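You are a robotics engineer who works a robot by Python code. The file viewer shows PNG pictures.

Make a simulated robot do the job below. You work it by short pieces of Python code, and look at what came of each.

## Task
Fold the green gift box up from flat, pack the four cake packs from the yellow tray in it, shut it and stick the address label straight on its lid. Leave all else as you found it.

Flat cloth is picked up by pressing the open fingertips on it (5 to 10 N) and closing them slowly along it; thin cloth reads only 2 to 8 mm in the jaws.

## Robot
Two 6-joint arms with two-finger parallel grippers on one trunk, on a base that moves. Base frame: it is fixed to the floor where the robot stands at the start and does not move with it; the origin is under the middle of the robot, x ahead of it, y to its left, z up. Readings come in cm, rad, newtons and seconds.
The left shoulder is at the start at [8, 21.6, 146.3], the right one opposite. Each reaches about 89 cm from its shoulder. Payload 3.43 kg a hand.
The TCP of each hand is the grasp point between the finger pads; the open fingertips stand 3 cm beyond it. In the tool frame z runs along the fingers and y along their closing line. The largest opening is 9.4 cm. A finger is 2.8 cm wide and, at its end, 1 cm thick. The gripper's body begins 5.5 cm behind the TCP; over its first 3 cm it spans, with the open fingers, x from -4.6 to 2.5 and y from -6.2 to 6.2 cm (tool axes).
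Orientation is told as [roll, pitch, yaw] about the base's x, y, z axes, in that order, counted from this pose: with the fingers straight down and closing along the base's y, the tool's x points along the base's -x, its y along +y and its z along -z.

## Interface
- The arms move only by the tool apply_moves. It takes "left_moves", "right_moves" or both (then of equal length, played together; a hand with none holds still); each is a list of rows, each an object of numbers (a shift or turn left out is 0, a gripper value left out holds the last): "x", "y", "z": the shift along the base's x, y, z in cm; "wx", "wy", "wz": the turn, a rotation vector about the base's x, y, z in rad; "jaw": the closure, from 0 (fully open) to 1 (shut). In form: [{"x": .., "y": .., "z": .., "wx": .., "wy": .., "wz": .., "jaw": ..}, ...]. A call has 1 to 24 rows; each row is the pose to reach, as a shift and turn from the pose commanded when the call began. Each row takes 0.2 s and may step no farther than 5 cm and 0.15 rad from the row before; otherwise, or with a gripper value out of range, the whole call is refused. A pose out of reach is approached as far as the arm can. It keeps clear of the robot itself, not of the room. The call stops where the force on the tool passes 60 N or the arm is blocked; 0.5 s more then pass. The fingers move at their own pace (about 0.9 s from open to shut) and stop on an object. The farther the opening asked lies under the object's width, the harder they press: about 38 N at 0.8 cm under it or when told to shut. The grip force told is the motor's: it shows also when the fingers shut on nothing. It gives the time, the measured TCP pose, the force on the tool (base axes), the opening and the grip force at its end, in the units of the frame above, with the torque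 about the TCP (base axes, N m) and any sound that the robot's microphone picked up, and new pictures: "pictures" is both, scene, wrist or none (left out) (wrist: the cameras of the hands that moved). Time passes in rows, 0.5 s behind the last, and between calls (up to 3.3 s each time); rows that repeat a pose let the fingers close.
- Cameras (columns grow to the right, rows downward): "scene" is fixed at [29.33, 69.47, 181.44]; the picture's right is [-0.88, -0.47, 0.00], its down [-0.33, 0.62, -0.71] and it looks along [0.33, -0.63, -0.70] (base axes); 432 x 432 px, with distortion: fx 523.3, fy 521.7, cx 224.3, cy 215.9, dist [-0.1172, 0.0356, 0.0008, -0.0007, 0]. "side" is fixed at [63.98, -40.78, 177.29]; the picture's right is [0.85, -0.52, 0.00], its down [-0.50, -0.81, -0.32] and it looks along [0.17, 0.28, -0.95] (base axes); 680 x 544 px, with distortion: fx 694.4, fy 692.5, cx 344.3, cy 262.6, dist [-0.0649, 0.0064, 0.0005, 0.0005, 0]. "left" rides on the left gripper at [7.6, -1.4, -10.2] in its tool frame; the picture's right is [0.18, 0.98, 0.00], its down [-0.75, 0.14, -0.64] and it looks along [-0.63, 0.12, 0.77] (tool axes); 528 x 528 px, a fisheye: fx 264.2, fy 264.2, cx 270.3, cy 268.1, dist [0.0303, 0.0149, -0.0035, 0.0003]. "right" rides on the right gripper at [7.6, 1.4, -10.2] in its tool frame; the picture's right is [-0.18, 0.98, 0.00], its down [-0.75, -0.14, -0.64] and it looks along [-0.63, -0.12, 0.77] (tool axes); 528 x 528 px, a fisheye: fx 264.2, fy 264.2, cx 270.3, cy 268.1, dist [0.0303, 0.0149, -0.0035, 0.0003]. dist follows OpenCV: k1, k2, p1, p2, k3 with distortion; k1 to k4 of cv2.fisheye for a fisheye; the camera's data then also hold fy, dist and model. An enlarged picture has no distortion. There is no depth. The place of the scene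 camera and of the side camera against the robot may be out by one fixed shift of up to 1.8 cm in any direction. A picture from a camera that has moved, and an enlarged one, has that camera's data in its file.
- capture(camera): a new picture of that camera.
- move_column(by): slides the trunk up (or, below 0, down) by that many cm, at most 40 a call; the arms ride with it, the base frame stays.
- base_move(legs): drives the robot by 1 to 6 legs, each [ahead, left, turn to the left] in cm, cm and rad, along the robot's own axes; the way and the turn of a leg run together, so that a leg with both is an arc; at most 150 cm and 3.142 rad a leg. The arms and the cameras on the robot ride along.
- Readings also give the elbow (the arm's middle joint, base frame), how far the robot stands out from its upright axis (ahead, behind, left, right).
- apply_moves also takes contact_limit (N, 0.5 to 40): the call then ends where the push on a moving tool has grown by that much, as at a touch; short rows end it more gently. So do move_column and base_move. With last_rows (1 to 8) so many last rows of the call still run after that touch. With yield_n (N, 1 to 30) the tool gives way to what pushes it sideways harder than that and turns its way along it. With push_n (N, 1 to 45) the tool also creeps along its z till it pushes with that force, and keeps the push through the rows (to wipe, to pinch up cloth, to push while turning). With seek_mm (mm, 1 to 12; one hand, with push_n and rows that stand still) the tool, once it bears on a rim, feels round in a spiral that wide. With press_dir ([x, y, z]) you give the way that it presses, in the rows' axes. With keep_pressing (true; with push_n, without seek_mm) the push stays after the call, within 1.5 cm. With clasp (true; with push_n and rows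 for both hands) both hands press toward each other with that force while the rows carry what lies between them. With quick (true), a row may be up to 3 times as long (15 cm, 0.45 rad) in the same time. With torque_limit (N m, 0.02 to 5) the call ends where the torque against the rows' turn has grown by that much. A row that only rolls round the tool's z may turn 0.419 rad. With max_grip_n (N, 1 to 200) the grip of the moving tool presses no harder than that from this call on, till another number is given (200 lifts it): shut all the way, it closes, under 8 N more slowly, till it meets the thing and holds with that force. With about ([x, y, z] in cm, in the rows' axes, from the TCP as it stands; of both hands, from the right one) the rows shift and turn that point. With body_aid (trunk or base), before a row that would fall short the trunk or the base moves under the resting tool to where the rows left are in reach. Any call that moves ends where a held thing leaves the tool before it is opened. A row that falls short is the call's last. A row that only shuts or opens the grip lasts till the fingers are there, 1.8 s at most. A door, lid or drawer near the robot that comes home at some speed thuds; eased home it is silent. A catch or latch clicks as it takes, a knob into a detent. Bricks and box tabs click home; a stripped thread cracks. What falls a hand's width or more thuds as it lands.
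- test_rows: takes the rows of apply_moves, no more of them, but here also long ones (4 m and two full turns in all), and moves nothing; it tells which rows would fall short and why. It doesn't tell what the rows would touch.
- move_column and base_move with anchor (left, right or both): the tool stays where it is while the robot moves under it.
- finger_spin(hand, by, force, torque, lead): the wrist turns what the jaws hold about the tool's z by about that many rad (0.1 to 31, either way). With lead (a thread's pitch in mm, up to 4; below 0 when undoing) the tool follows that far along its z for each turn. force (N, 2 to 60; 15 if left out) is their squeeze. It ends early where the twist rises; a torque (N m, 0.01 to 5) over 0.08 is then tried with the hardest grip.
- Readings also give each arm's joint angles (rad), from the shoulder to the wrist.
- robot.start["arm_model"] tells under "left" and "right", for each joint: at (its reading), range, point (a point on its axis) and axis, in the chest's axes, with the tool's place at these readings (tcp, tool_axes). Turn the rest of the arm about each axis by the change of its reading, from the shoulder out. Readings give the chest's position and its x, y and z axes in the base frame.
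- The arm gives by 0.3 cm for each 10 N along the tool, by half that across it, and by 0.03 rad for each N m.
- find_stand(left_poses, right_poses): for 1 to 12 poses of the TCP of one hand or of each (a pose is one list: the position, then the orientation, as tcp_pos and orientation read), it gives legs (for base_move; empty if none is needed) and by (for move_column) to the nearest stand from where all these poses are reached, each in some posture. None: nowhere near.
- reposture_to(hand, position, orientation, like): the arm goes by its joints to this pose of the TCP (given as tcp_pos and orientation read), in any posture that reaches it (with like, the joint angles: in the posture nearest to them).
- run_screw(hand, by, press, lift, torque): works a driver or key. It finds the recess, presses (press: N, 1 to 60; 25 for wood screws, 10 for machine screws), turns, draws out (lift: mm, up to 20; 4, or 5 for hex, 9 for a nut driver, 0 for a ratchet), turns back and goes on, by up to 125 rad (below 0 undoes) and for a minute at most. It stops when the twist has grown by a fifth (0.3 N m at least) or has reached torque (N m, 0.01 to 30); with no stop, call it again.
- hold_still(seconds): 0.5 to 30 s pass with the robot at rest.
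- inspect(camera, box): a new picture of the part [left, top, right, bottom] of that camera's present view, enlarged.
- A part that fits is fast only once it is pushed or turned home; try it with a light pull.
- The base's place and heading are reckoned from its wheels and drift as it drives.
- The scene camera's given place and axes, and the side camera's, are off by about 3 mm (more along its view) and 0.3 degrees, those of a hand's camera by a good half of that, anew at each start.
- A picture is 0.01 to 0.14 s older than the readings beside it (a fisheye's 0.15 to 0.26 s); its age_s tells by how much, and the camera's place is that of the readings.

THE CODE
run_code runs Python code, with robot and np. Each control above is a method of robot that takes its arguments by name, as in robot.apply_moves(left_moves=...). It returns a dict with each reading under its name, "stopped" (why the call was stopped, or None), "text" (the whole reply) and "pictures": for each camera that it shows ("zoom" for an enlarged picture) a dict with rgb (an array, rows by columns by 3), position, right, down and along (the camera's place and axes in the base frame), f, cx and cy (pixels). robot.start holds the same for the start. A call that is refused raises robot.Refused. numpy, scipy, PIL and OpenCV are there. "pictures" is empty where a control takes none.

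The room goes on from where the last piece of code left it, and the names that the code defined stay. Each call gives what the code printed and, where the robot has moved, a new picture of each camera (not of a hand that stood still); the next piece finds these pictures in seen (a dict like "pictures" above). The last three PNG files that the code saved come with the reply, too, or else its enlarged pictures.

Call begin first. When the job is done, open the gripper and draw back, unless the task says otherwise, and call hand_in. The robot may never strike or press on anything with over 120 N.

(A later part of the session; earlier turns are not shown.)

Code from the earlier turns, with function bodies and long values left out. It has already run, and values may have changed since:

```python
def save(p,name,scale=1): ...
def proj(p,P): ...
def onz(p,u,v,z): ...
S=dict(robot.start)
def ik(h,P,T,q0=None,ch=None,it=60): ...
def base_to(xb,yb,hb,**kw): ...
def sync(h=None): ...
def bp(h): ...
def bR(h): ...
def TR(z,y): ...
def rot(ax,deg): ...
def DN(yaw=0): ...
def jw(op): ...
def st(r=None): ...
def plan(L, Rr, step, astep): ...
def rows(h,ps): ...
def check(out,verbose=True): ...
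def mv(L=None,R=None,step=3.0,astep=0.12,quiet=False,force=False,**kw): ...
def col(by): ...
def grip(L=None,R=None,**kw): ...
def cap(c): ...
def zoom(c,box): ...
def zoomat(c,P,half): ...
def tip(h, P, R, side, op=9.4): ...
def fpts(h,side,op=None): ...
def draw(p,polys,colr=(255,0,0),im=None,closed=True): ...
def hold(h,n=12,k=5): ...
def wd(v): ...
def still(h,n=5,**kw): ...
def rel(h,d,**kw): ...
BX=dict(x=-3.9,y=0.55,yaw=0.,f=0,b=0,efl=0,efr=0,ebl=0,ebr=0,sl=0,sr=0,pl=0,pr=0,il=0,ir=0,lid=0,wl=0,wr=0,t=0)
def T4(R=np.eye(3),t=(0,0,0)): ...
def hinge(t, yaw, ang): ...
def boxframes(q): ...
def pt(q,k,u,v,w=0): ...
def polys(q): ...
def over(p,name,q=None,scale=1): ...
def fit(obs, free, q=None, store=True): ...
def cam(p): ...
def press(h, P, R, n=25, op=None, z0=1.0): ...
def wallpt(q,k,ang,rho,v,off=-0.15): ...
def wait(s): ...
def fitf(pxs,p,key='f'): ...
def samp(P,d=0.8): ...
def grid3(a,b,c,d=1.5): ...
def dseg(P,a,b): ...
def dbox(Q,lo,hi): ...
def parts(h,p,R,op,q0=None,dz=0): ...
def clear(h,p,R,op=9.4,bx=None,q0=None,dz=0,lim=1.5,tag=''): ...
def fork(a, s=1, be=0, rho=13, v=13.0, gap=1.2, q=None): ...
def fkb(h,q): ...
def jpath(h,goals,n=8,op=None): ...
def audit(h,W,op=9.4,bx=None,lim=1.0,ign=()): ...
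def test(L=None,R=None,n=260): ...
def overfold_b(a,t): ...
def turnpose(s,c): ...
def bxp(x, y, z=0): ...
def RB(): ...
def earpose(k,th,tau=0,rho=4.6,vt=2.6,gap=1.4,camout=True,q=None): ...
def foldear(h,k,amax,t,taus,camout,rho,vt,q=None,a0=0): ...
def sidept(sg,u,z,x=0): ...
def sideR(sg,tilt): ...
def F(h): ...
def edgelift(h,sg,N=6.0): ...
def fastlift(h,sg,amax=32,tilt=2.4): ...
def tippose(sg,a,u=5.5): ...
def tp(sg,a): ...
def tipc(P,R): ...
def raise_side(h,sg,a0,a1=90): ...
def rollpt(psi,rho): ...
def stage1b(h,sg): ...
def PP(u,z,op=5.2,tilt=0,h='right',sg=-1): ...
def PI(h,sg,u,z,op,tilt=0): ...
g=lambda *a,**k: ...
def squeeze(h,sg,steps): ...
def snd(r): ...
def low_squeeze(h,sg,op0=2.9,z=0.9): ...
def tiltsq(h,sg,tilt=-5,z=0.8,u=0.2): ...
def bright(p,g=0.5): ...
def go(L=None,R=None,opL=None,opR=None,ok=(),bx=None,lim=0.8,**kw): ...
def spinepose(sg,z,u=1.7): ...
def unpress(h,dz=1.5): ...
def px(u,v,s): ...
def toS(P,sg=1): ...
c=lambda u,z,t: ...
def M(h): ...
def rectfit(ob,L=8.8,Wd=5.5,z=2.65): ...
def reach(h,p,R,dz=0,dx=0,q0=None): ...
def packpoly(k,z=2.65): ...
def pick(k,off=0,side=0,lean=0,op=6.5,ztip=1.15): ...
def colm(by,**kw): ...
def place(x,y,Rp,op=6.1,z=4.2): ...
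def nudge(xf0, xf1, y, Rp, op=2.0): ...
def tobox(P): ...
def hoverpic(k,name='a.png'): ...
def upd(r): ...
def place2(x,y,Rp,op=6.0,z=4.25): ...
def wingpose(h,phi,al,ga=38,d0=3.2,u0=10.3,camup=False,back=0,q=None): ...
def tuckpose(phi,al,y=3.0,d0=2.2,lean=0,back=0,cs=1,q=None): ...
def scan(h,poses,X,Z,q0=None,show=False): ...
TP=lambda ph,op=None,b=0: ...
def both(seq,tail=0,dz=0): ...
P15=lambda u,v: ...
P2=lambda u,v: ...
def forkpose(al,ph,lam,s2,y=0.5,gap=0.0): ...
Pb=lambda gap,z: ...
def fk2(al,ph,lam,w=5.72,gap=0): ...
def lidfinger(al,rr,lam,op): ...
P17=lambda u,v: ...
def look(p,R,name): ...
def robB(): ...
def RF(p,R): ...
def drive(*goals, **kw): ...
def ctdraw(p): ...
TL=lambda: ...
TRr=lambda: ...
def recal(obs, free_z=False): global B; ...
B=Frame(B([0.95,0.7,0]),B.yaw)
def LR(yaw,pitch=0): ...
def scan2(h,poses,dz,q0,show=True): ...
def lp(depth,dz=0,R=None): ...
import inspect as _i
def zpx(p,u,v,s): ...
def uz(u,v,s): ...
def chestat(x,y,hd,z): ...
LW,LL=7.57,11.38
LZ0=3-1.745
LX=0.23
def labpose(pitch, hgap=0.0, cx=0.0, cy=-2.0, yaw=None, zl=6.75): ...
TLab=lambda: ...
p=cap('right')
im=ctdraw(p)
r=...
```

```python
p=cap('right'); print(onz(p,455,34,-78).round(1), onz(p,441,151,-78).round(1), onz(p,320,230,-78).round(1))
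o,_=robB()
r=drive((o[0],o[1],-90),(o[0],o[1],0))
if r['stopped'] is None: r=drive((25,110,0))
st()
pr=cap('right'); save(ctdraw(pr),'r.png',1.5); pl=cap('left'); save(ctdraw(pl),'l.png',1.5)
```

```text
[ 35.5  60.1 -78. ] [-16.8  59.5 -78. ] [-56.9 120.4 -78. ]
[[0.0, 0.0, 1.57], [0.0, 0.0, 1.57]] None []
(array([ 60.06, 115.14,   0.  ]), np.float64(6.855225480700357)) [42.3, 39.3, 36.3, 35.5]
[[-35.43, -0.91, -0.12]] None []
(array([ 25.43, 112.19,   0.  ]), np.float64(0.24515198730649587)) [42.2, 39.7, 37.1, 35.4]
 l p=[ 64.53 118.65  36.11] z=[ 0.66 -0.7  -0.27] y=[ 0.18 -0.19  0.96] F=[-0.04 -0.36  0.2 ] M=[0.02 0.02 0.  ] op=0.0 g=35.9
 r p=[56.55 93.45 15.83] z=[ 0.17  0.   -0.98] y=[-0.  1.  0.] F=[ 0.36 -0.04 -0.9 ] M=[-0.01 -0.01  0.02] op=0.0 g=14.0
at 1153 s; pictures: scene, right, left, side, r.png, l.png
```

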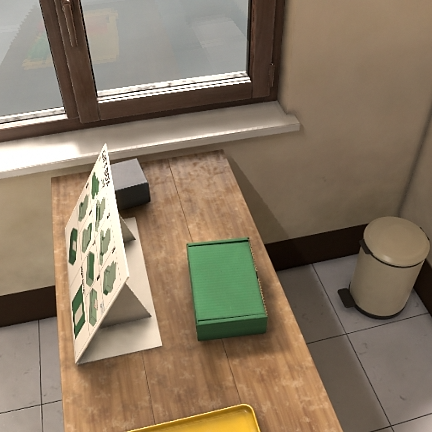

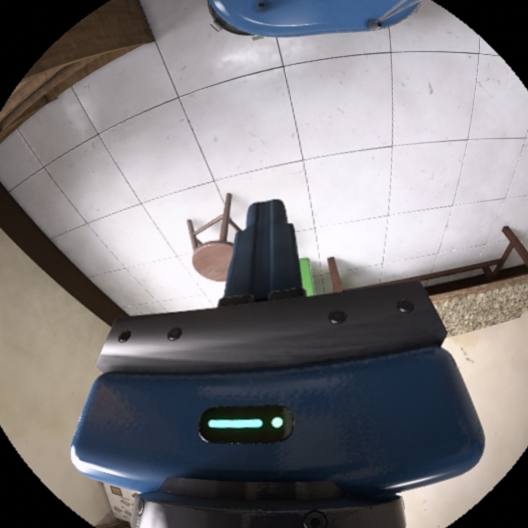

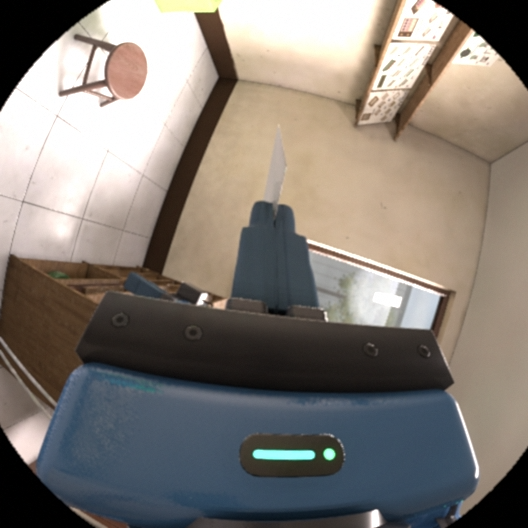

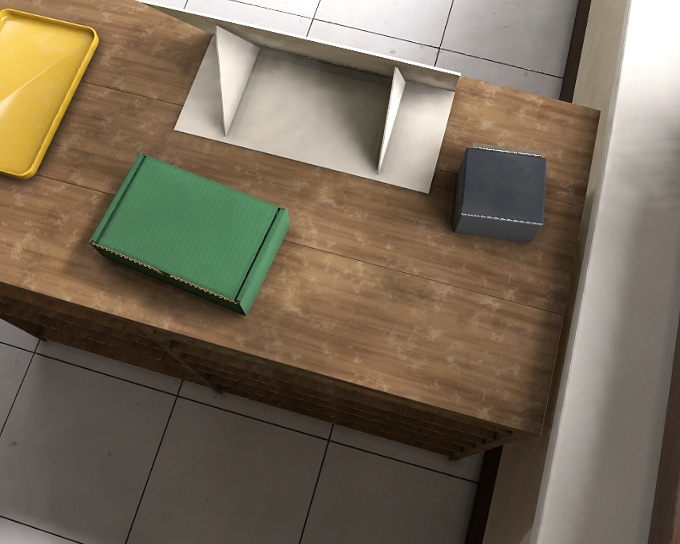

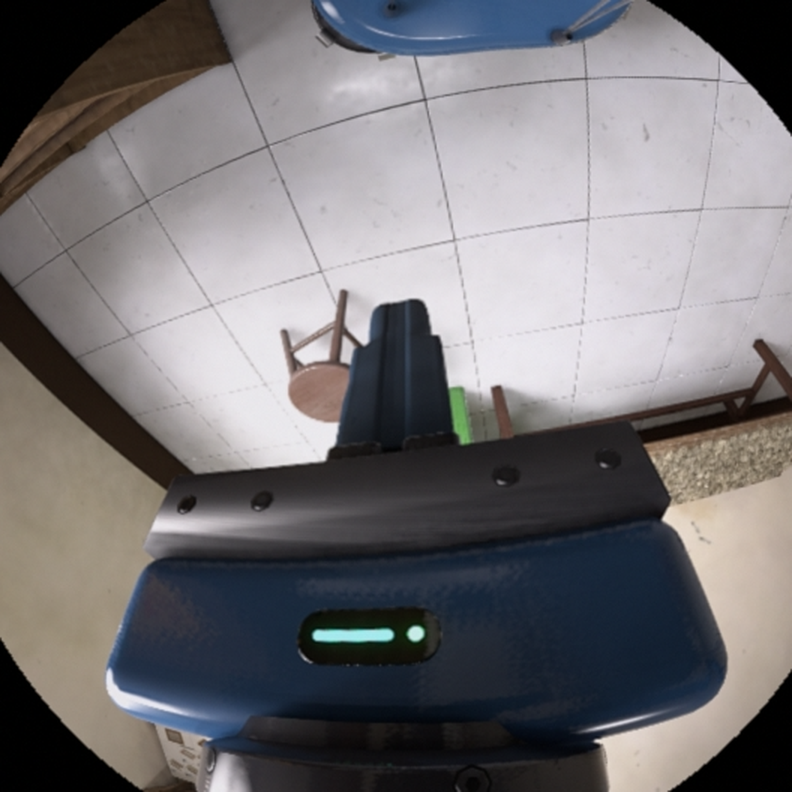

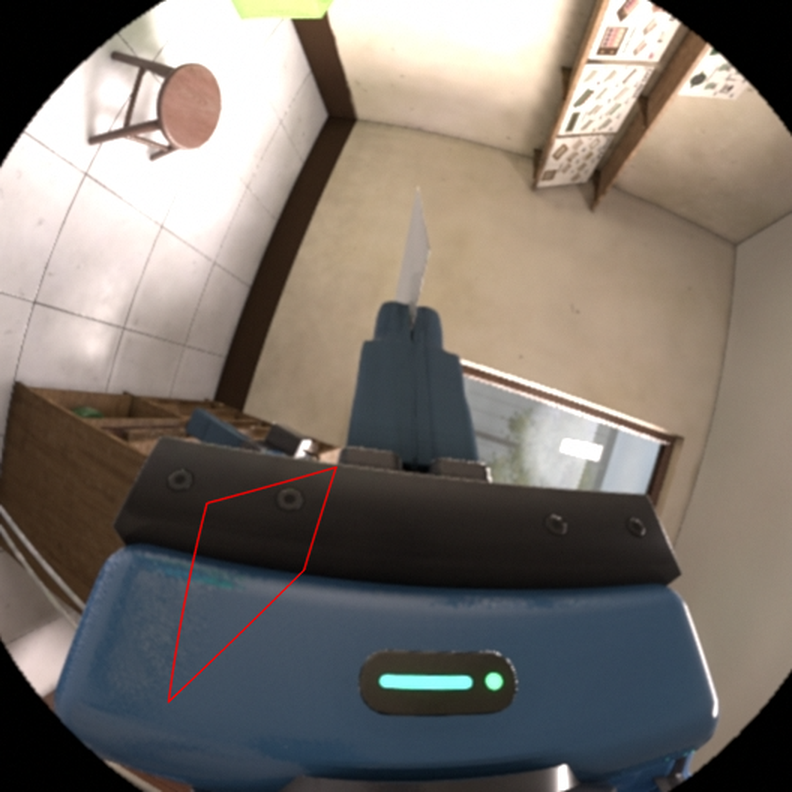

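```python
for uv in [(232,62),(108,131),(20,198),(344,290),(268,146),(323,271),(426,100),(454,240),(587,79),(588,219),(148,202),(214,304)]:
    print(uv,onz(pr,*uz(*uv,1.5),-78).round(1))
for uv in [(16,382),(90,142),(85,174),(35,302),(124,327)]:
    print('l',uv,onz(pl,*uz(*uv,1.5),-78).round(1))
```

```text
(232, 62) [ 40.  59. -78.]
(108, 131) [ 42.   19.7 -78. ]
(20, 198) [ 44.  -23.8 -78. ]
(344, 290) [110.9  67.3 -78. ]
(268, 146) [ 63.   60.5 -78. ]
(323, 271) [102.8  63.1 -78. ]
(426, 100) [ 61.  100.5 -78. ]
(454, 240) [100.6 102.4 -78. ]
(587, 79) [ 58.8 140.4 -78. ]
(588, 219) [ 98.4 142.3 -78. ]
(148, 202) [ 65.5  20.8 -78. ]
(214, 304) [104.8  23.8 -78. ]
l (16, 382) [ 39.   58.7 -78. ]
l (90, 142) [110.7  67.5 -78. ]
l (85, 174) [102.2  63.2 -78. ]
l (35, 302) [ 62.6  60.6 -78. ]
l (124, 327) [ 65.2  21.  -78. ]
at 1153 s; pictures: none, as the robot has not moved
```

```python
recal([(pr,(36.5,61,-78),uz(232,62,1.5)),(pr,(107.5,65.5,-78),uz(344,290,1.5)),(pl,(36.3,61,-78),uz(16,382,1.5)),(pl,(107.5,65.5,-78),uz(90,142,1.5)),(pr,[(36.5,61,-78),(36.5,-40,-78)],uz(108,131,1.5))])
r=drive((-18,104.5,0))
pr=cap('right'); save(ctdraw(pr),'r.png',1.5); pl=cap('left'); save(ctdraw(pl),'l.png',1.5)
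```

```text
correction [-0.39  2.73 -3.16] rms 0.23
(array([ 25.05, 114.92,   0.  ]), np.float64(-2.915295191056542))
[[-42.46, -12.6, 0.05]] None []
(array([-17.78, 104.02,   0.  ]), np.float64(0.1369775882959693)) [42.4, 37.1, 37.0, 36.9]
at 1157 s; pictures: scene, right, left, side, r.png, l.png
```

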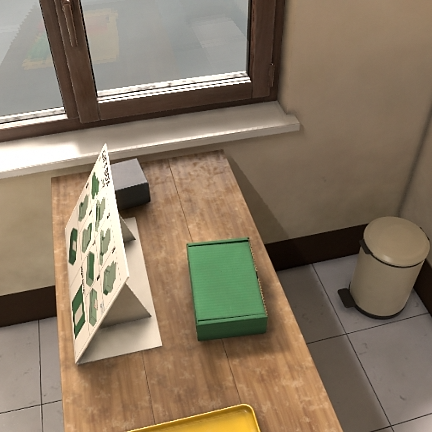

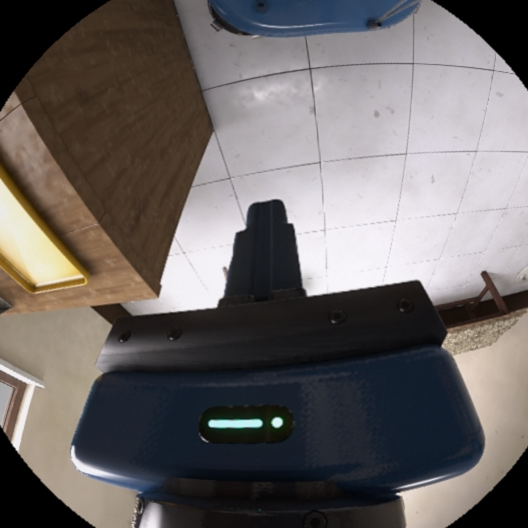

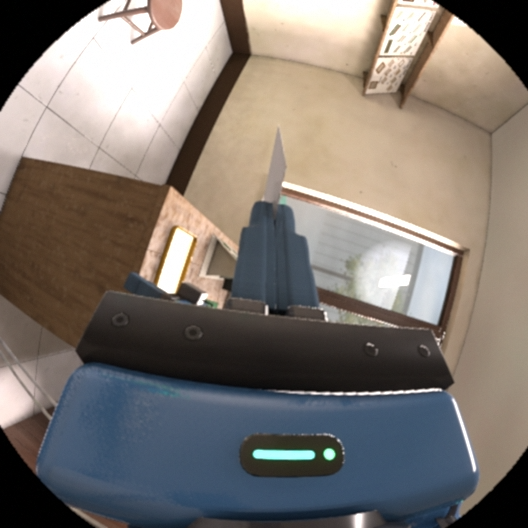

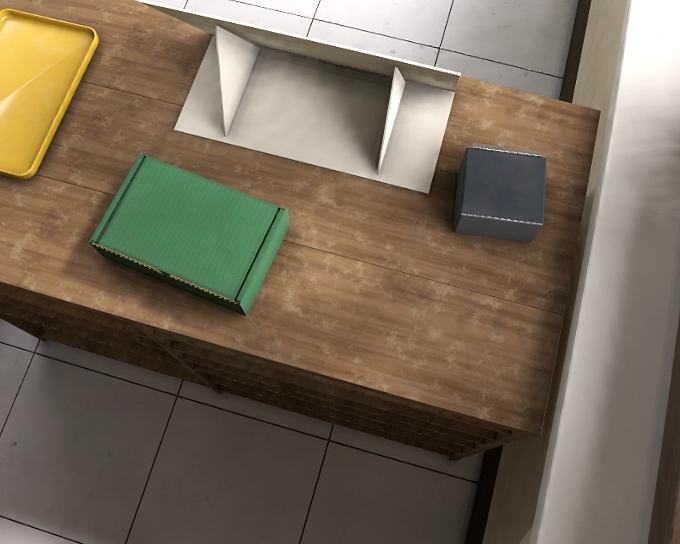

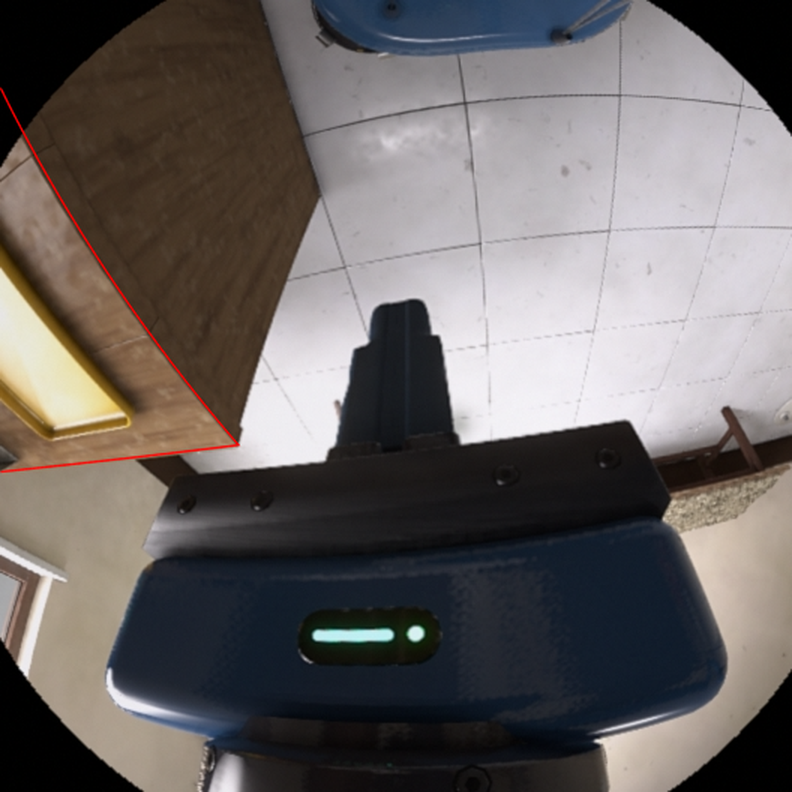

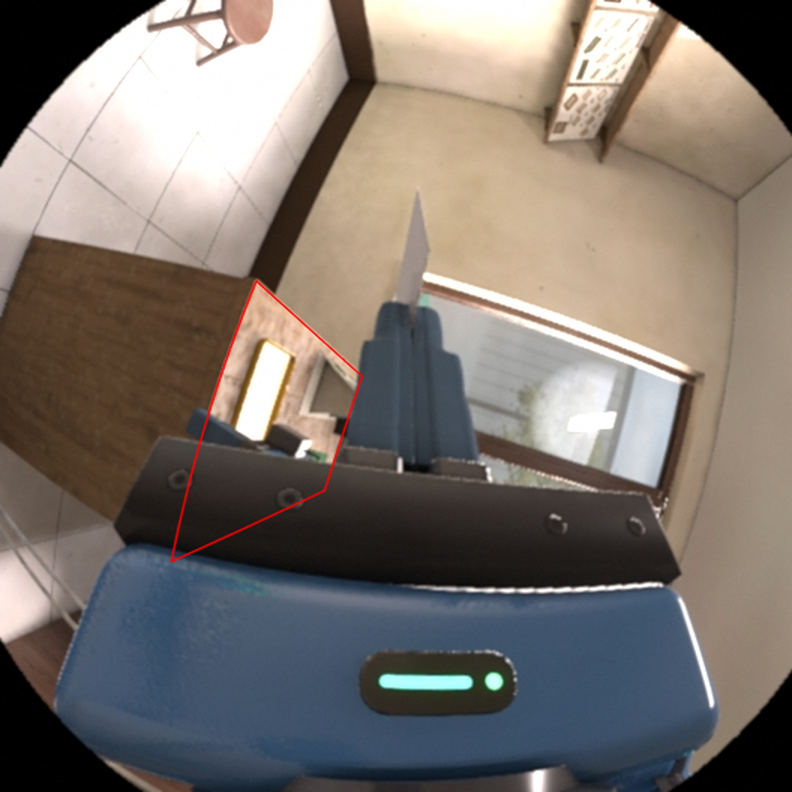

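```python
o,hd=robB(); rf=lambda P:((np.array(P)-o)@rot('z',hd)).round(1)
print('now',rf(B.inv(S['left_elbow'])),rf(B.inv(S['right_elbow'])))
P,R=TL(); q,e,pts=ik('left',B(P),B.R@R,[0,-0.1,0,2.2,0,-1.6,0],it=200); print('out',q.round(2),e,rf(B.inv(pts))[3])
for p in ([45,4,36],[46,2,36],[47,0,36]):
    P,R=RF(p,LR(-47,15)); q,e,pts=ik('left',B(P),B.R@R,it=200); print(p,q.round(2),round(e,2),rf(B.inv(pts))[3])
print(onz(pr,*uz(318,196,1.5),-78).round(1),onz(pr,*uz(237,444,1.5),0).round(1),onz(pl,*uz(34,237,1.5),-78).round(1))
for uv in [(467,103),(481,244),(621,95),(608,231)]: print(onz(pr,*uz(*uv,1.5),-78).round(1))
```

```text
now [-5.2 21.8 34. ] [ -4.  -23.3  33.3]
out [-0.11 -0.39  0.    2.06 -0.01 -1.62  0.11] 0.0006932814774677539 [-1.8 22.5 32.9]
[45, 4, 36] [-0.13 -0.3   0.    2.28  0.86 -0.95 -2.38] 0.0 [ 1.1 22.3 32.2]
[46, 2, 36] [-0.2  -0.27  0.    2.25  0.79 -0.91 -2.31] 0.0 [ 2.6 22.6 31.9]
[47, 0, 36] [-0.27 -0.22  0.    2.22  0.72 -0.87 -2.25] 0.0 [ 4.1 22.6 31.7]
[ 37.2  60.4 -78. ] [36.7 61.5  0. ] [ 36.2  60.7 -78. ]
[ 20.4 101.5 -78. ]
[ 60.4 101.5 -78. ]
[ 20.  141.3 -78. ]
[ 60.1 140.8 -78. ]
at 1157 s; pictures: none, as the robot has not moved
```

```python
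TLab=lambda:RF([46,3,36],LR(-47,15))
go(L=[TLab()],step=1.5,quiet=True)
r=drive((-32,97,0))
if r['stopped'] is None: r=drive((-41.6,91.8,0))
pr=cap('right'); save(ctdraw(pr),'r.png',1.5); st()
```

```text
audit left {}
[[-14.24, -6.99, -0.0]] None []
(array([-31.61,  96.82,   0.  ]), np.float64(-0.1143415926434802)) [48.5, 36.4, 37.4, 35.4]
[[-9.98, -5.04, 0.0]] None []
(array([-41.48,  91.83,   0.  ]), np.float64(-0.03727051862306988)) [48.4, 40.4, 33.6, 36.3]
 l p=[ 4.   95.16 36.25] z=[ 0.66 -0.71 -0.25] y=[ 0.17 -0.19  0.97] F=[-0.06 -0.36 -0.1 ] M=[-0.01 -0.02  0.01] op=0.0 g=35.5
 r p=[-10.41  73.09  15.97] z=[ 0.17 -0.   -0.98] y=[0. 1. 0.] F=[ 0.09 -0.49 -0.3 ] M=[-0.01 -0.04  0.  ] op=0.0 g=13.5
at 1164 s; pictures: scene, right, left, side, r.png
```

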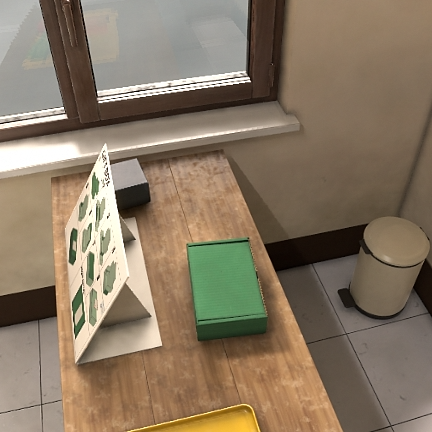

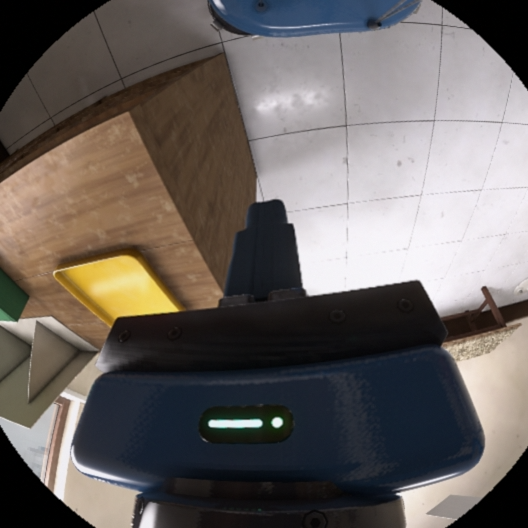

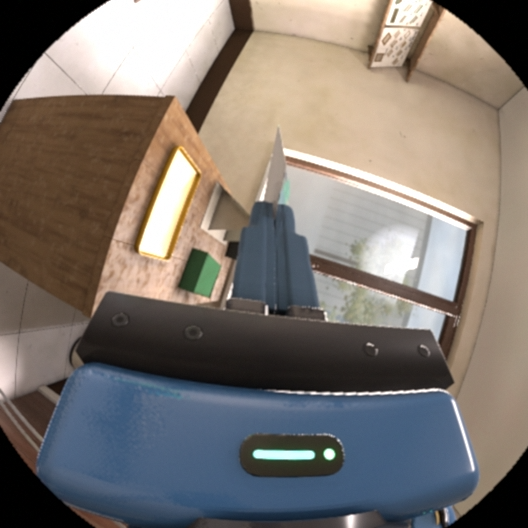

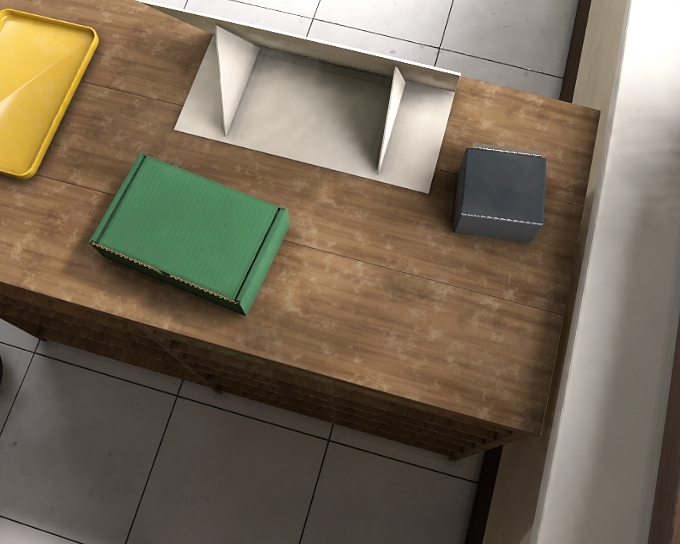

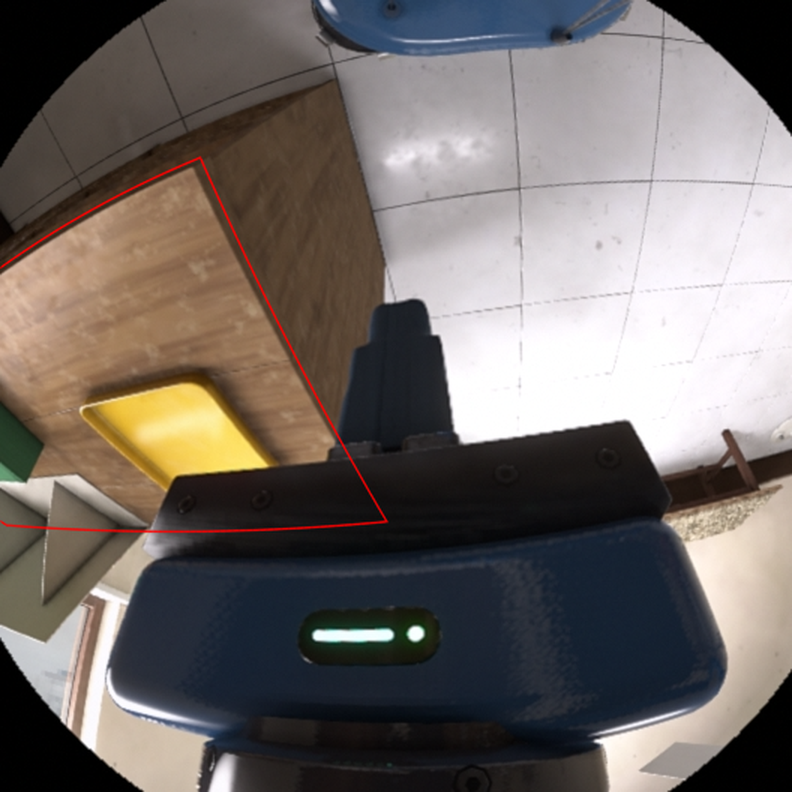

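```python
recal([(pr,(-16.8,61.3,0),uz(195,166,1.5),2),(pr,(-16.4,61,-78),uz(336,79,1.5)),(pr,[(-16.8,61.3,0),(36.8,61.3,0)],uz(327,427,1.5),2),(pr,[(-16.8,61.3,0),(-16.8,-40,0)],uz(10,266,1.5),2)])
r=drive((-44.4,90.7,0))
if r['stopped'] is None: r=drive((-52,85.8,0))
if r['stopped'] is None: r=drive((-53.5,76,0))
st()
```

```text
correction [-0.59  0.2   0.13] rms 0.18
(array([-42.07,  92.03,   0.  ]), np.float64(0.09319903007422196))
[[-2.34, -1.33, -0.0]] None []
(array([-44.67,  90.95,   0.  ]), np.float64(-0.028556456147049193)) [48.4, 40.7, 32.5, 37.2]
[[-7.33, -5.16, 0.0]] None []
(array([-51.53,  86.01,   0.  ]), np.float64(-0.08523823578779485)) [48.4, 35.9, 34.0, 38.1]
[[-1.96, -10.01, 0.0]] None []
(array([-53.69,  75.91,   0.  ]), np.float64(0.032323283176078466)) [48.6, 34.6, 37.8, 36.3]
 l p=[-8.18 79.2  36.04] z=[ 0.66 -0.71 -0.25] y=[ 0.17 -0.19  0.97] F=[-0.37  0.48 -0.9 ] M=[ 0.01 -0.02  0.03] op=0.0 g=35.6
 r p=[-22.55  57.05  16.02] z=[ 0.17 -0.   -0.98] y=[ 0.  1. -0.] F=[-0.25  1.05  0.3 ] M=[-0.01  0.04 -0.01] op=0.0 g=14.1
at 1170 s; pictures: scene, right, left, side
```

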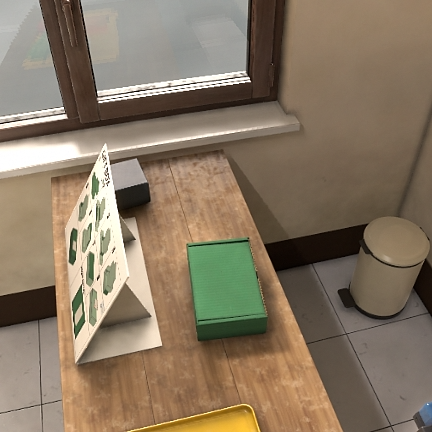

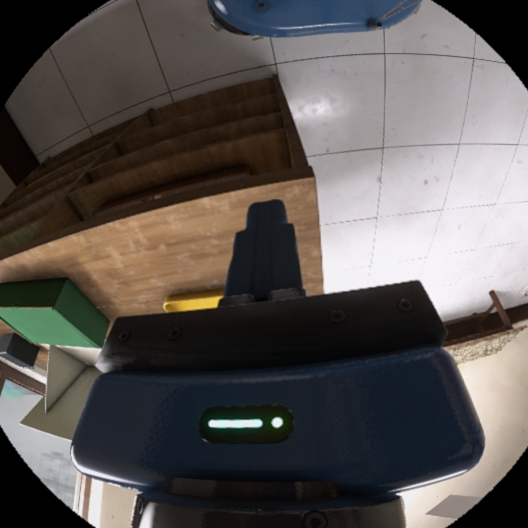

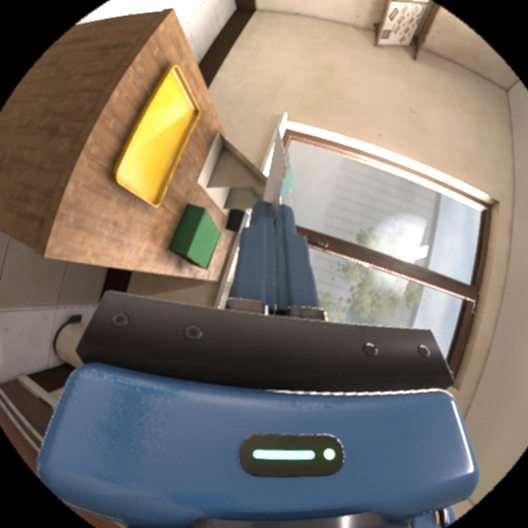

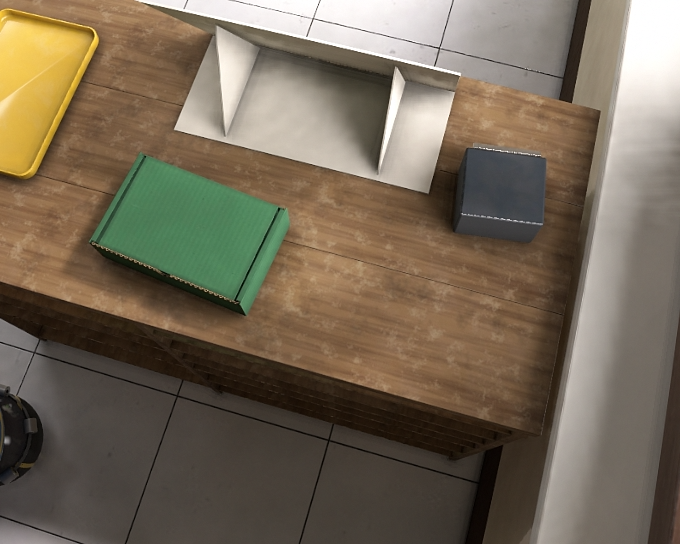

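```python
r=drive((-54,22,0))
if r['stopped'] is None: r=drive((-55,10,0))
st()
pr=cap('right'); im=draw(dict(pr,rgb=ctdraw(pr)),polys(BX),(255,255,0)); save(im,'r.png',1.7)
pl=cap('left'); im=draw(dict(pl,rgb=ctdraw(pl)),polys(BX),(255,255,0)); save(im,'l.png',1.7)
```

```text
[[-0.34, -53.91, -0.0]] None []
(array([-53.72,  22.57,   0.  ]), np.float64(0.4174051582750486)) [48.5, 34.6, 33.7, 36.8]
[[-1.37, -12.56, -0.01]] None []
(array([-55.03,  10.46,   0.  ]), np.float64(-0.08523823578779485)) [48.5, 34.7, 38.2, 34.4]
 l p=[-9.53 13.73 36.07] z=[ 0.66 -0.71 -0.26] y=[ 0.17 -0.19  0.97] F=[0.68 0.73 0.5 ] M=[-0.04  0.01 -0.02] op=0.0 g=36.2
 r p=[-23.9   -8.47  16.02] z=[ 0.17 -0.   -0.99] y=[ 0.  1. -0.] F=[ 0.6  -0.83  0.1 ] M=[-0.    0.03 -0.03] op=0.0 g=14.1
at 1176 s; pictures: scene, right, left, side, r.png, l.png
```

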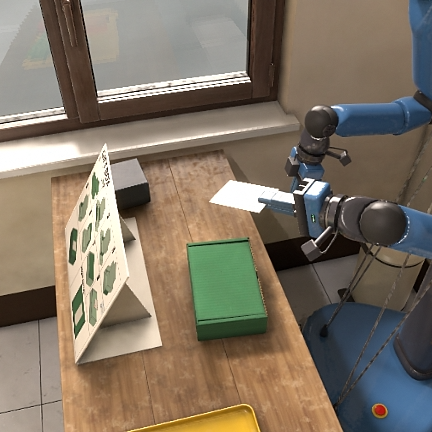

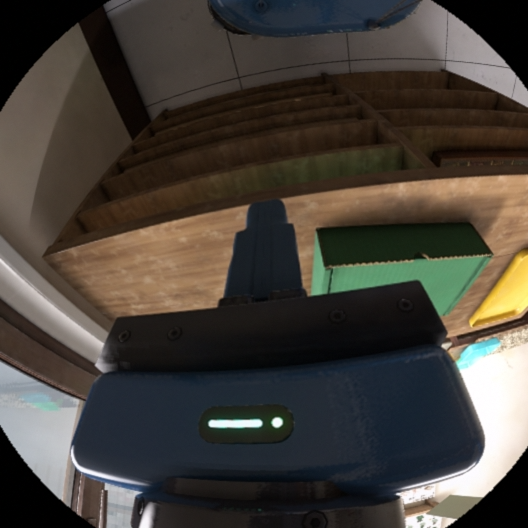

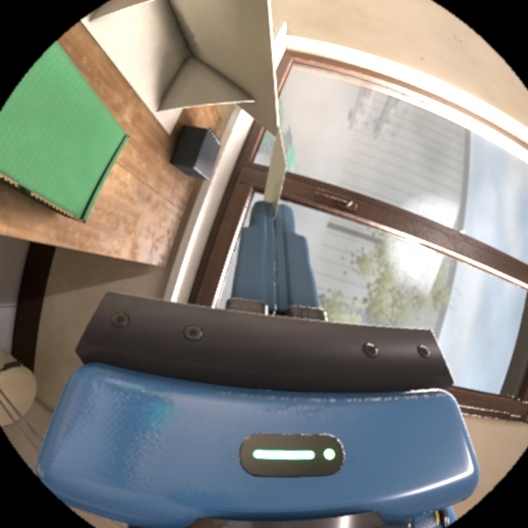

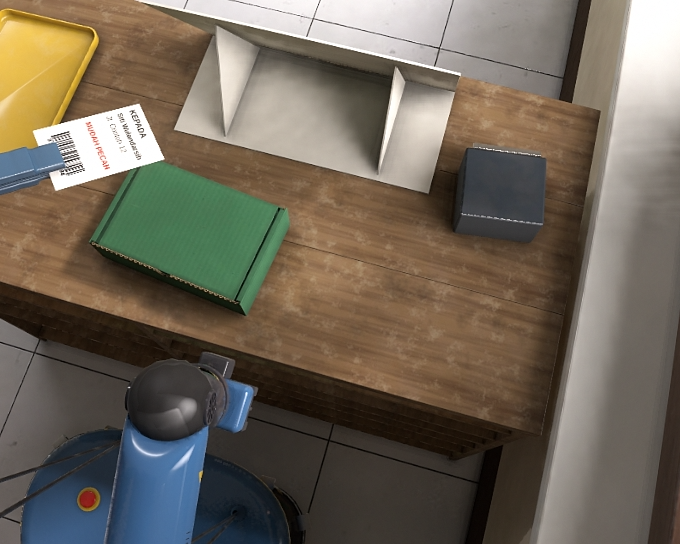

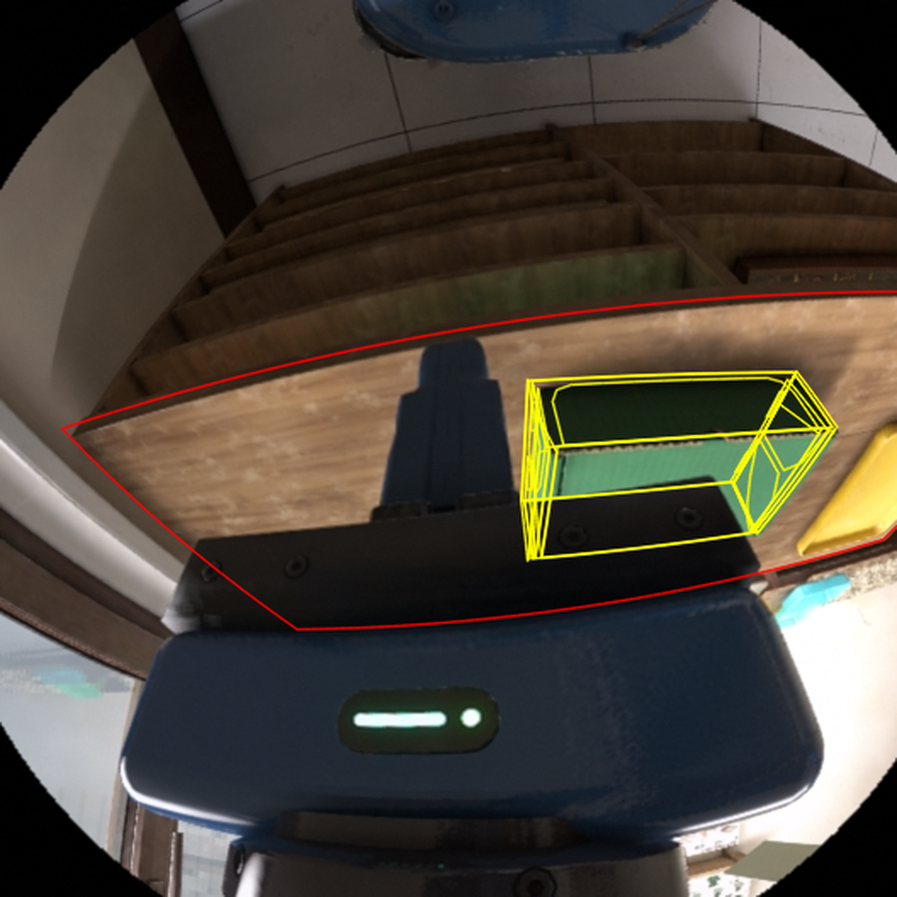

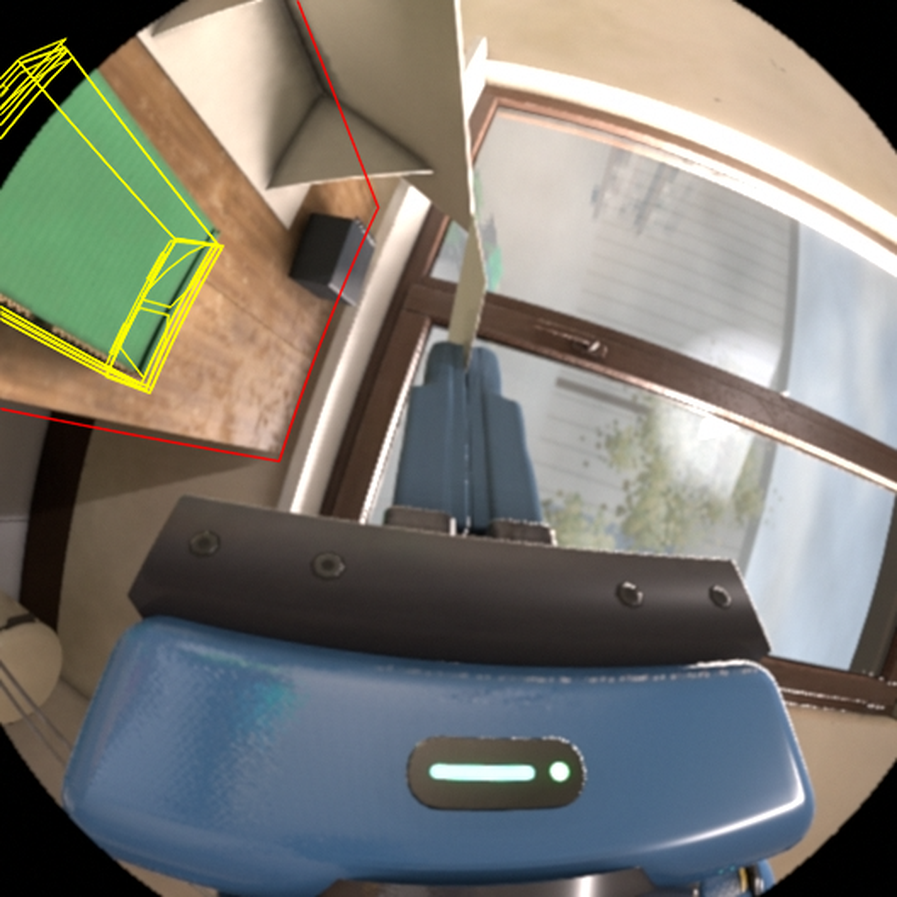

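```python
print(B.inv(cap('side')['position']) if False else cap('side')['position'], cap('scene')['position'])
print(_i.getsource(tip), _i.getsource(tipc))
def RP(yaw,tilt,roll=0): return rot('z',yaw)@rot('y',-tilt)@DN(roll)
for dz in (-10,-14,-18):
    print('dz',dz)
    for hg in (12,4,0):
        P,R=labpose(8,hg); clear('left',P,R,0,q0=[-0.9,0,0,1.7,-1.3,-0.9,-0.2],dz=dz,tag=f'L{hg}')
    for yw,tl,ro in [(20,20,0),(40,20,-40),(-6.3,10,0),(-6.3,10,90),(-6.3,0,90),(60,30,0)]:
        R=RP(yw,tl,ro); P=bxp(4.6,-2,7)-3*R[:,2]; clear('right',P,R,0,dz=dz,tag=f'R{yw,tl,ro}')
```

```text
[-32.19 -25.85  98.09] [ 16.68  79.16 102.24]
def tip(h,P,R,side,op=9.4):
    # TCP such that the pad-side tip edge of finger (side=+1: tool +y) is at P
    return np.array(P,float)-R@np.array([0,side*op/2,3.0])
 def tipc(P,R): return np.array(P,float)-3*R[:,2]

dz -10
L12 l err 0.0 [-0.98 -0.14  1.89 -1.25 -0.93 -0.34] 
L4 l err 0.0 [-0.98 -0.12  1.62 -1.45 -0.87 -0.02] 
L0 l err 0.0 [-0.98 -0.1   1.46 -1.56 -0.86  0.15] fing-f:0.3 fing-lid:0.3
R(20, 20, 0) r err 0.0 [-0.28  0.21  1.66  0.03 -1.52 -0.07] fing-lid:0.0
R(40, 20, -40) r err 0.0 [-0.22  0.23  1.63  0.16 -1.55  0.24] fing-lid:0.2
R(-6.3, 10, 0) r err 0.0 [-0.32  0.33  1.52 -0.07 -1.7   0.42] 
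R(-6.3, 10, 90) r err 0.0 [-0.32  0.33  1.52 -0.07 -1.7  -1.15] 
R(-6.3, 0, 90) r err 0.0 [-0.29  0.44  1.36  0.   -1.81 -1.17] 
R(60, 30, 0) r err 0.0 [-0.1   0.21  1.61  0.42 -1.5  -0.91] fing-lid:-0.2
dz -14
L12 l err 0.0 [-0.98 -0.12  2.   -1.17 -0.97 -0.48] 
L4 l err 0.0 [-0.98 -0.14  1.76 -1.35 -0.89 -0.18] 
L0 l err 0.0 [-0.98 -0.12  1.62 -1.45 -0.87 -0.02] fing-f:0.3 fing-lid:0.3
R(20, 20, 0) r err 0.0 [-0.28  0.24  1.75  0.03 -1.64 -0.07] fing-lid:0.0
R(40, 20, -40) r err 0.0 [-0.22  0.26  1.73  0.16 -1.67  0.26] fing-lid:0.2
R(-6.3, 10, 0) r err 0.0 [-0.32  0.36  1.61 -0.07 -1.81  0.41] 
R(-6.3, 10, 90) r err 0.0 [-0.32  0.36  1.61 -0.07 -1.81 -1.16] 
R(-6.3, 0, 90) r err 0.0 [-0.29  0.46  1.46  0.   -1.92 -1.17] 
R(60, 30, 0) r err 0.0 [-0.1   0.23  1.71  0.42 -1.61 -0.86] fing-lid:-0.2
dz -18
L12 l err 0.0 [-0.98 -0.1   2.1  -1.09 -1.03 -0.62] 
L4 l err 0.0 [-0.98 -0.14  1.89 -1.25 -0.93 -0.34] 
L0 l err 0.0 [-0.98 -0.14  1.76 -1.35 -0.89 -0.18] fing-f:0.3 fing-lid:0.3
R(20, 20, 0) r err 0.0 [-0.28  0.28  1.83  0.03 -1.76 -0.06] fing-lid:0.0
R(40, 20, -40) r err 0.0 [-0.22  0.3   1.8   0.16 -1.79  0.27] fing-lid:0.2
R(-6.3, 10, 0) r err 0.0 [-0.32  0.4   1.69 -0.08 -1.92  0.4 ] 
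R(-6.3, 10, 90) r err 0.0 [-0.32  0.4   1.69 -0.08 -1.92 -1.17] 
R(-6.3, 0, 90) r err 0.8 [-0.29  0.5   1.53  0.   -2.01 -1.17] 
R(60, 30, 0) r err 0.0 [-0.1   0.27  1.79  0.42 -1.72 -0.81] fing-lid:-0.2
at 1176 s; pictures: none, as the robot has not moved
```

```python
go(R=[([-18,-26,26],RP(-6.3,15,0))],quiet=True)
colm(-10)
P,R=labpose(8,12)
W=jpath('left',[(P,R,[-0.98,-0.14,0,1.89,-1.25,-0.93,-0.34])],n=12)
for w in W: print(w[0].round(1), w[1][:,2].round(2), (w[0]+12.7*w[1][:,2]).round(1))
test(L=W); audit('left',W,0)
```

```text
audit right {}
col None -9.9 [-9.49 13.48 26.19] [-9.53 13.73 26.07] [-18.03 -26.1   16.07]
[-9.2 13.  23.3] [ 0.66 -0.66 -0.36] [-0.8  4.6 18.7]
[-8.9 12.4 20.9] [ 0.67 -0.6  -0.44] [-0.4  4.9 15.2]
[-8.7 12.  18.8] [ 0.68 -0.52 -0.51] [-0.   5.4 12.3]
[-8.4 11.7 17.2] [ 0.7  -0.44 -0.56] [ 0.5  6.1 10.1]
[-8.2 11.5 16.1] [ 0.73 -0.37 -0.58] [1.  6.8 8.7]
[-8.  11.1 15.4] [ 0.76 -0.29 -0.58] [1.7 7.4 8.1]
[-7.8 10.6 15.3] [ 0.8  -0.22 -0.55] [2.4 7.8 8.2]
[-7.8  9.9 15.6] [ 0.85 -0.16 -0.51] [3.  7.8 9.1]
[-7.8  9.  16.3] [ 0.89 -0.12 -0.44] [ 3.5  7.4 10.7]
[-8.1  7.7 17.4] [ 0.93 -0.1  -0.35] [ 3.7  6.4 12.9]
[-8.7  6.1 18.8] [ 0.96 -0.09 -0.25] [ 3.5  4.9 15.6]
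[-9.7  4.2 20.5] [ 0.98 -0.11 -0.14] [ 2.8  2.8 18.7]
every row is in reach
audit left {}
at 1180 s; pictures: scene, right, left, side
```

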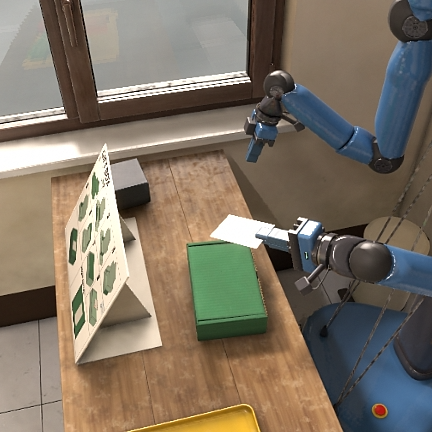

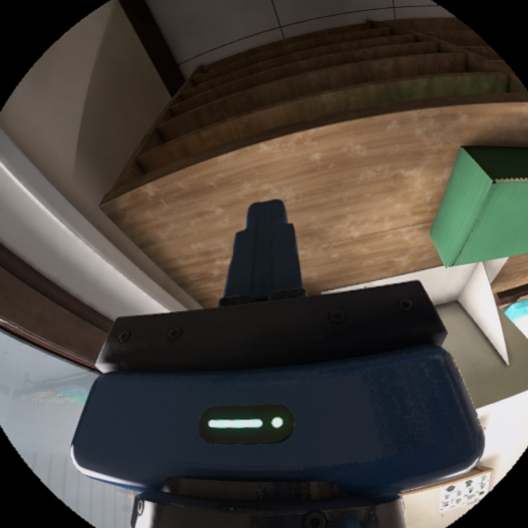

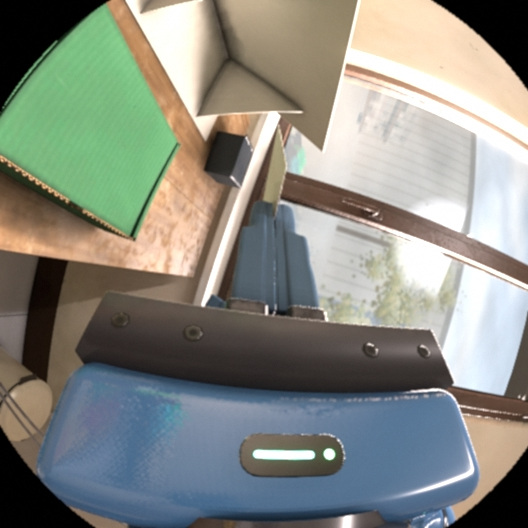

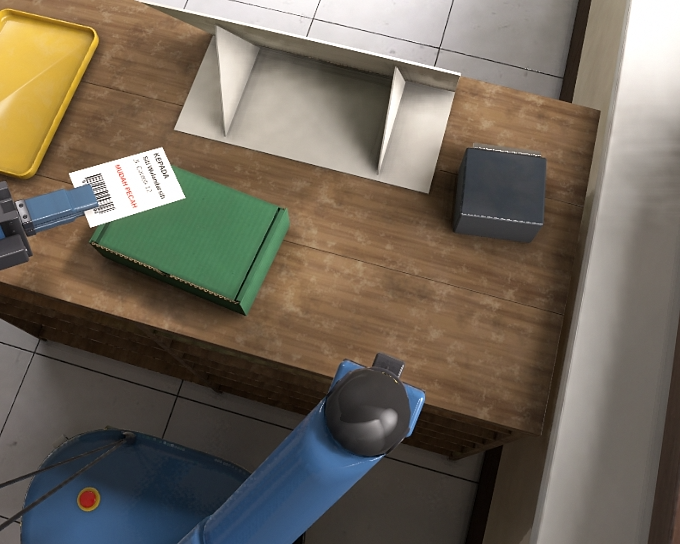

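```python
n=len(W); W2=[(w[0]+[0,0,10*np.sin(np.pi*(i+1)/n)],w[1]) for i,w in enumerate(W)]
q=None
for w in W2:
    q,e,_=ik('left',B(w[0]),B.R@w[1],q); print(q.round(2),round(e,2),(w[0]+12.7*w[1][:,2]).round(1))
t=test(L=W2)
if 'every row' in t:
    go(L=W2,step=2,astep=0.06); still('left',4); print(S['left_joint angles'])
```

```text
[-0.22 -0.24  0.    2.29  0.63 -1.01 -2.12] 0.0 [-0.8  4.6 21.3]
[-0.29 -0.2   0.    2.32  0.44 -1.09 -1.93] 0.0 [-0.4  4.9 20.2]
[-0.36 -0.17  0.    2.34  0.28 -1.17 -1.77] 0.0 [-0.   5.4 19.4]
[-0.43 -0.14  0.    2.34  0.12 -1.23 -1.64] 0.0 [ 0.5  6.1 18.8]
[-0.5  -0.12  0.    2.33 -0.03 -1.26 -1.53] 0.0 [ 1.   6.8 18.4]
[-0.56 -0.11  0.    2.31 -0.17 -1.27 -1.42] 0.0 [ 1.7  7.4 18.1]
[-0.63 -0.11  0.    2.28 -0.32 -1.23 -1.3 ] 0.0 [ 2.4  7.8 17.9]
[-0.7  -0.11  0.    2.23 -0.47 -1.18 -1.17] 0.0 [ 3.   7.8 17.8]
[-0.77 -0.13  0.    2.16 -0.64 -1.11 -1.01] 0.0 [ 3.5  7.4 17.8]
[-0.84 -0.14  0.    2.08 -0.82 -1.03 -0.82] 0.0 [ 3.7  6.4 17.9]
[-0.91 -0.14  0.    1.99 -1.03 -0.96 -0.59] 0.0 [ 3.5  4.9 18.2]
[-0.98 -0.14  0.    1.88 -1.25 -0.92 -0.33] 0.0 [ 2.8  2.8 18.7]
every row is in reach
audit left {}
t=1186.5 stop=None
 l p=[-9.63  3.87 20.74] z=[ 0.98 -0.12 -0.14] y=[ 0.14 -0.01  0.99] F=[ 0.71  0.03 -0.7 ] M=[ 0.01 -0.01  0.03] op=0.0 g=35.1
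 r p=[-18.05 -26.13  16.05] z=[ 0.26 -0.03 -0.97] y=[ 0.11  0.99 -0.  ] F=[ 0.57 -0.12  0.1 ] M=[ 0.02 -0.02  0.  ] op=0.0 g=13.5
l p [-9.62  3.91 20.74] cmd [-9.73  4.19 20.51] F [-0.8   0.47 -0.1 ] M [ 0.01 -0.01  0.02] None
[-0.979, -0.133, 0.0, 1.89, -1.241, -0.923, -0.347]
at 1187 s; pictures: scene, left, side
```

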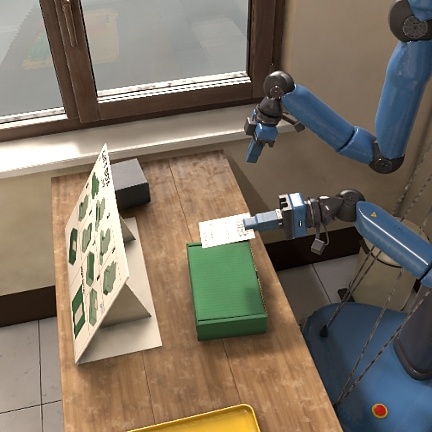

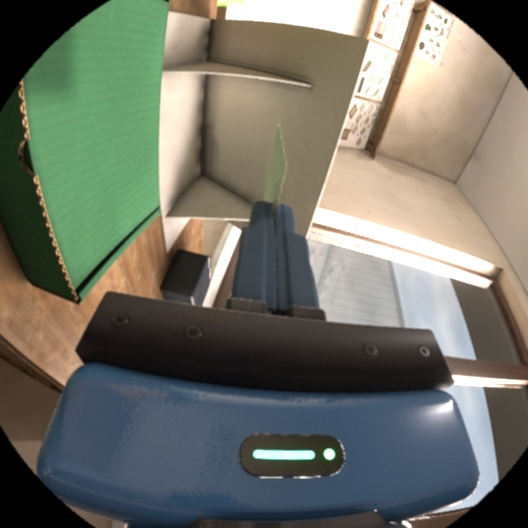

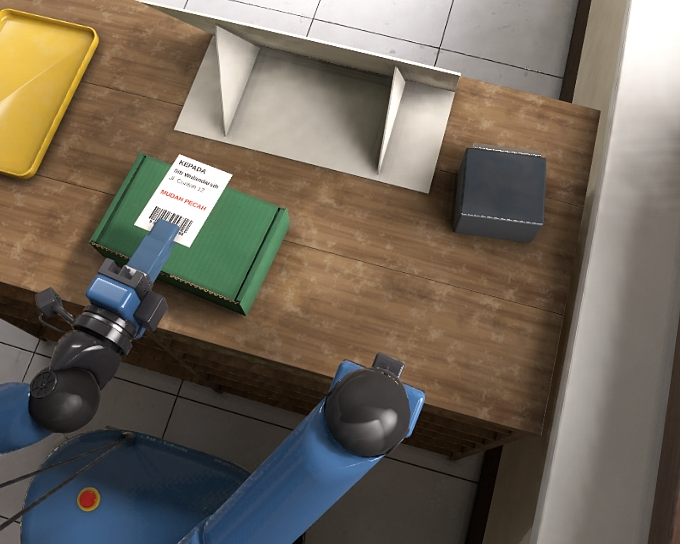

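```python
sync(); go(L=[labpose(8,4)],step=1.5,quiet=True); still('left',4)
zs=zoomat('side',bxp(0,0,7),108); save(zs,'zs.png',1.6)
zc=zoomat('scene',bxp(0,0,7),64); save(zc,'zc.png',2.2)
def labC(p=None,R=None):
    p=bp('left') if p is None else p; R=bR('left') if R is None else R
    return np.array([p+R@[LX+sx*LW/2,0,LZ0+z] for sx,z in[(1,0),(1,LL),(-1,LL),(-1,0)]])
print(labC().round(2)); print((proj(zs,labC())*1.6).round(0)); print((proj(zc,labC())*2.2).round(0))
```

```text
audit left {}
l p [-9.69  4.39 12.26] cmd [-9.73  4.19 12.51] F [-0.54  1.18  0.2 ] M [-0.    0.03  0.  ] None
[[-8.03  8.25 12.08]
 [ 3.17  7.05 10.48]
 [ 2.37 -0.48 10.49]
 [-8.83  0.72 12.09]]
[[353. 524.]
 [552. 196.]
 [797. 287.]
 [609. 624.]]
[[667. 400.]
 [300. 477.]
 [271. 291.]
 [622. 218.]]
at 1190 s; pictures: scene, left, side, zs.png, zc.png
```

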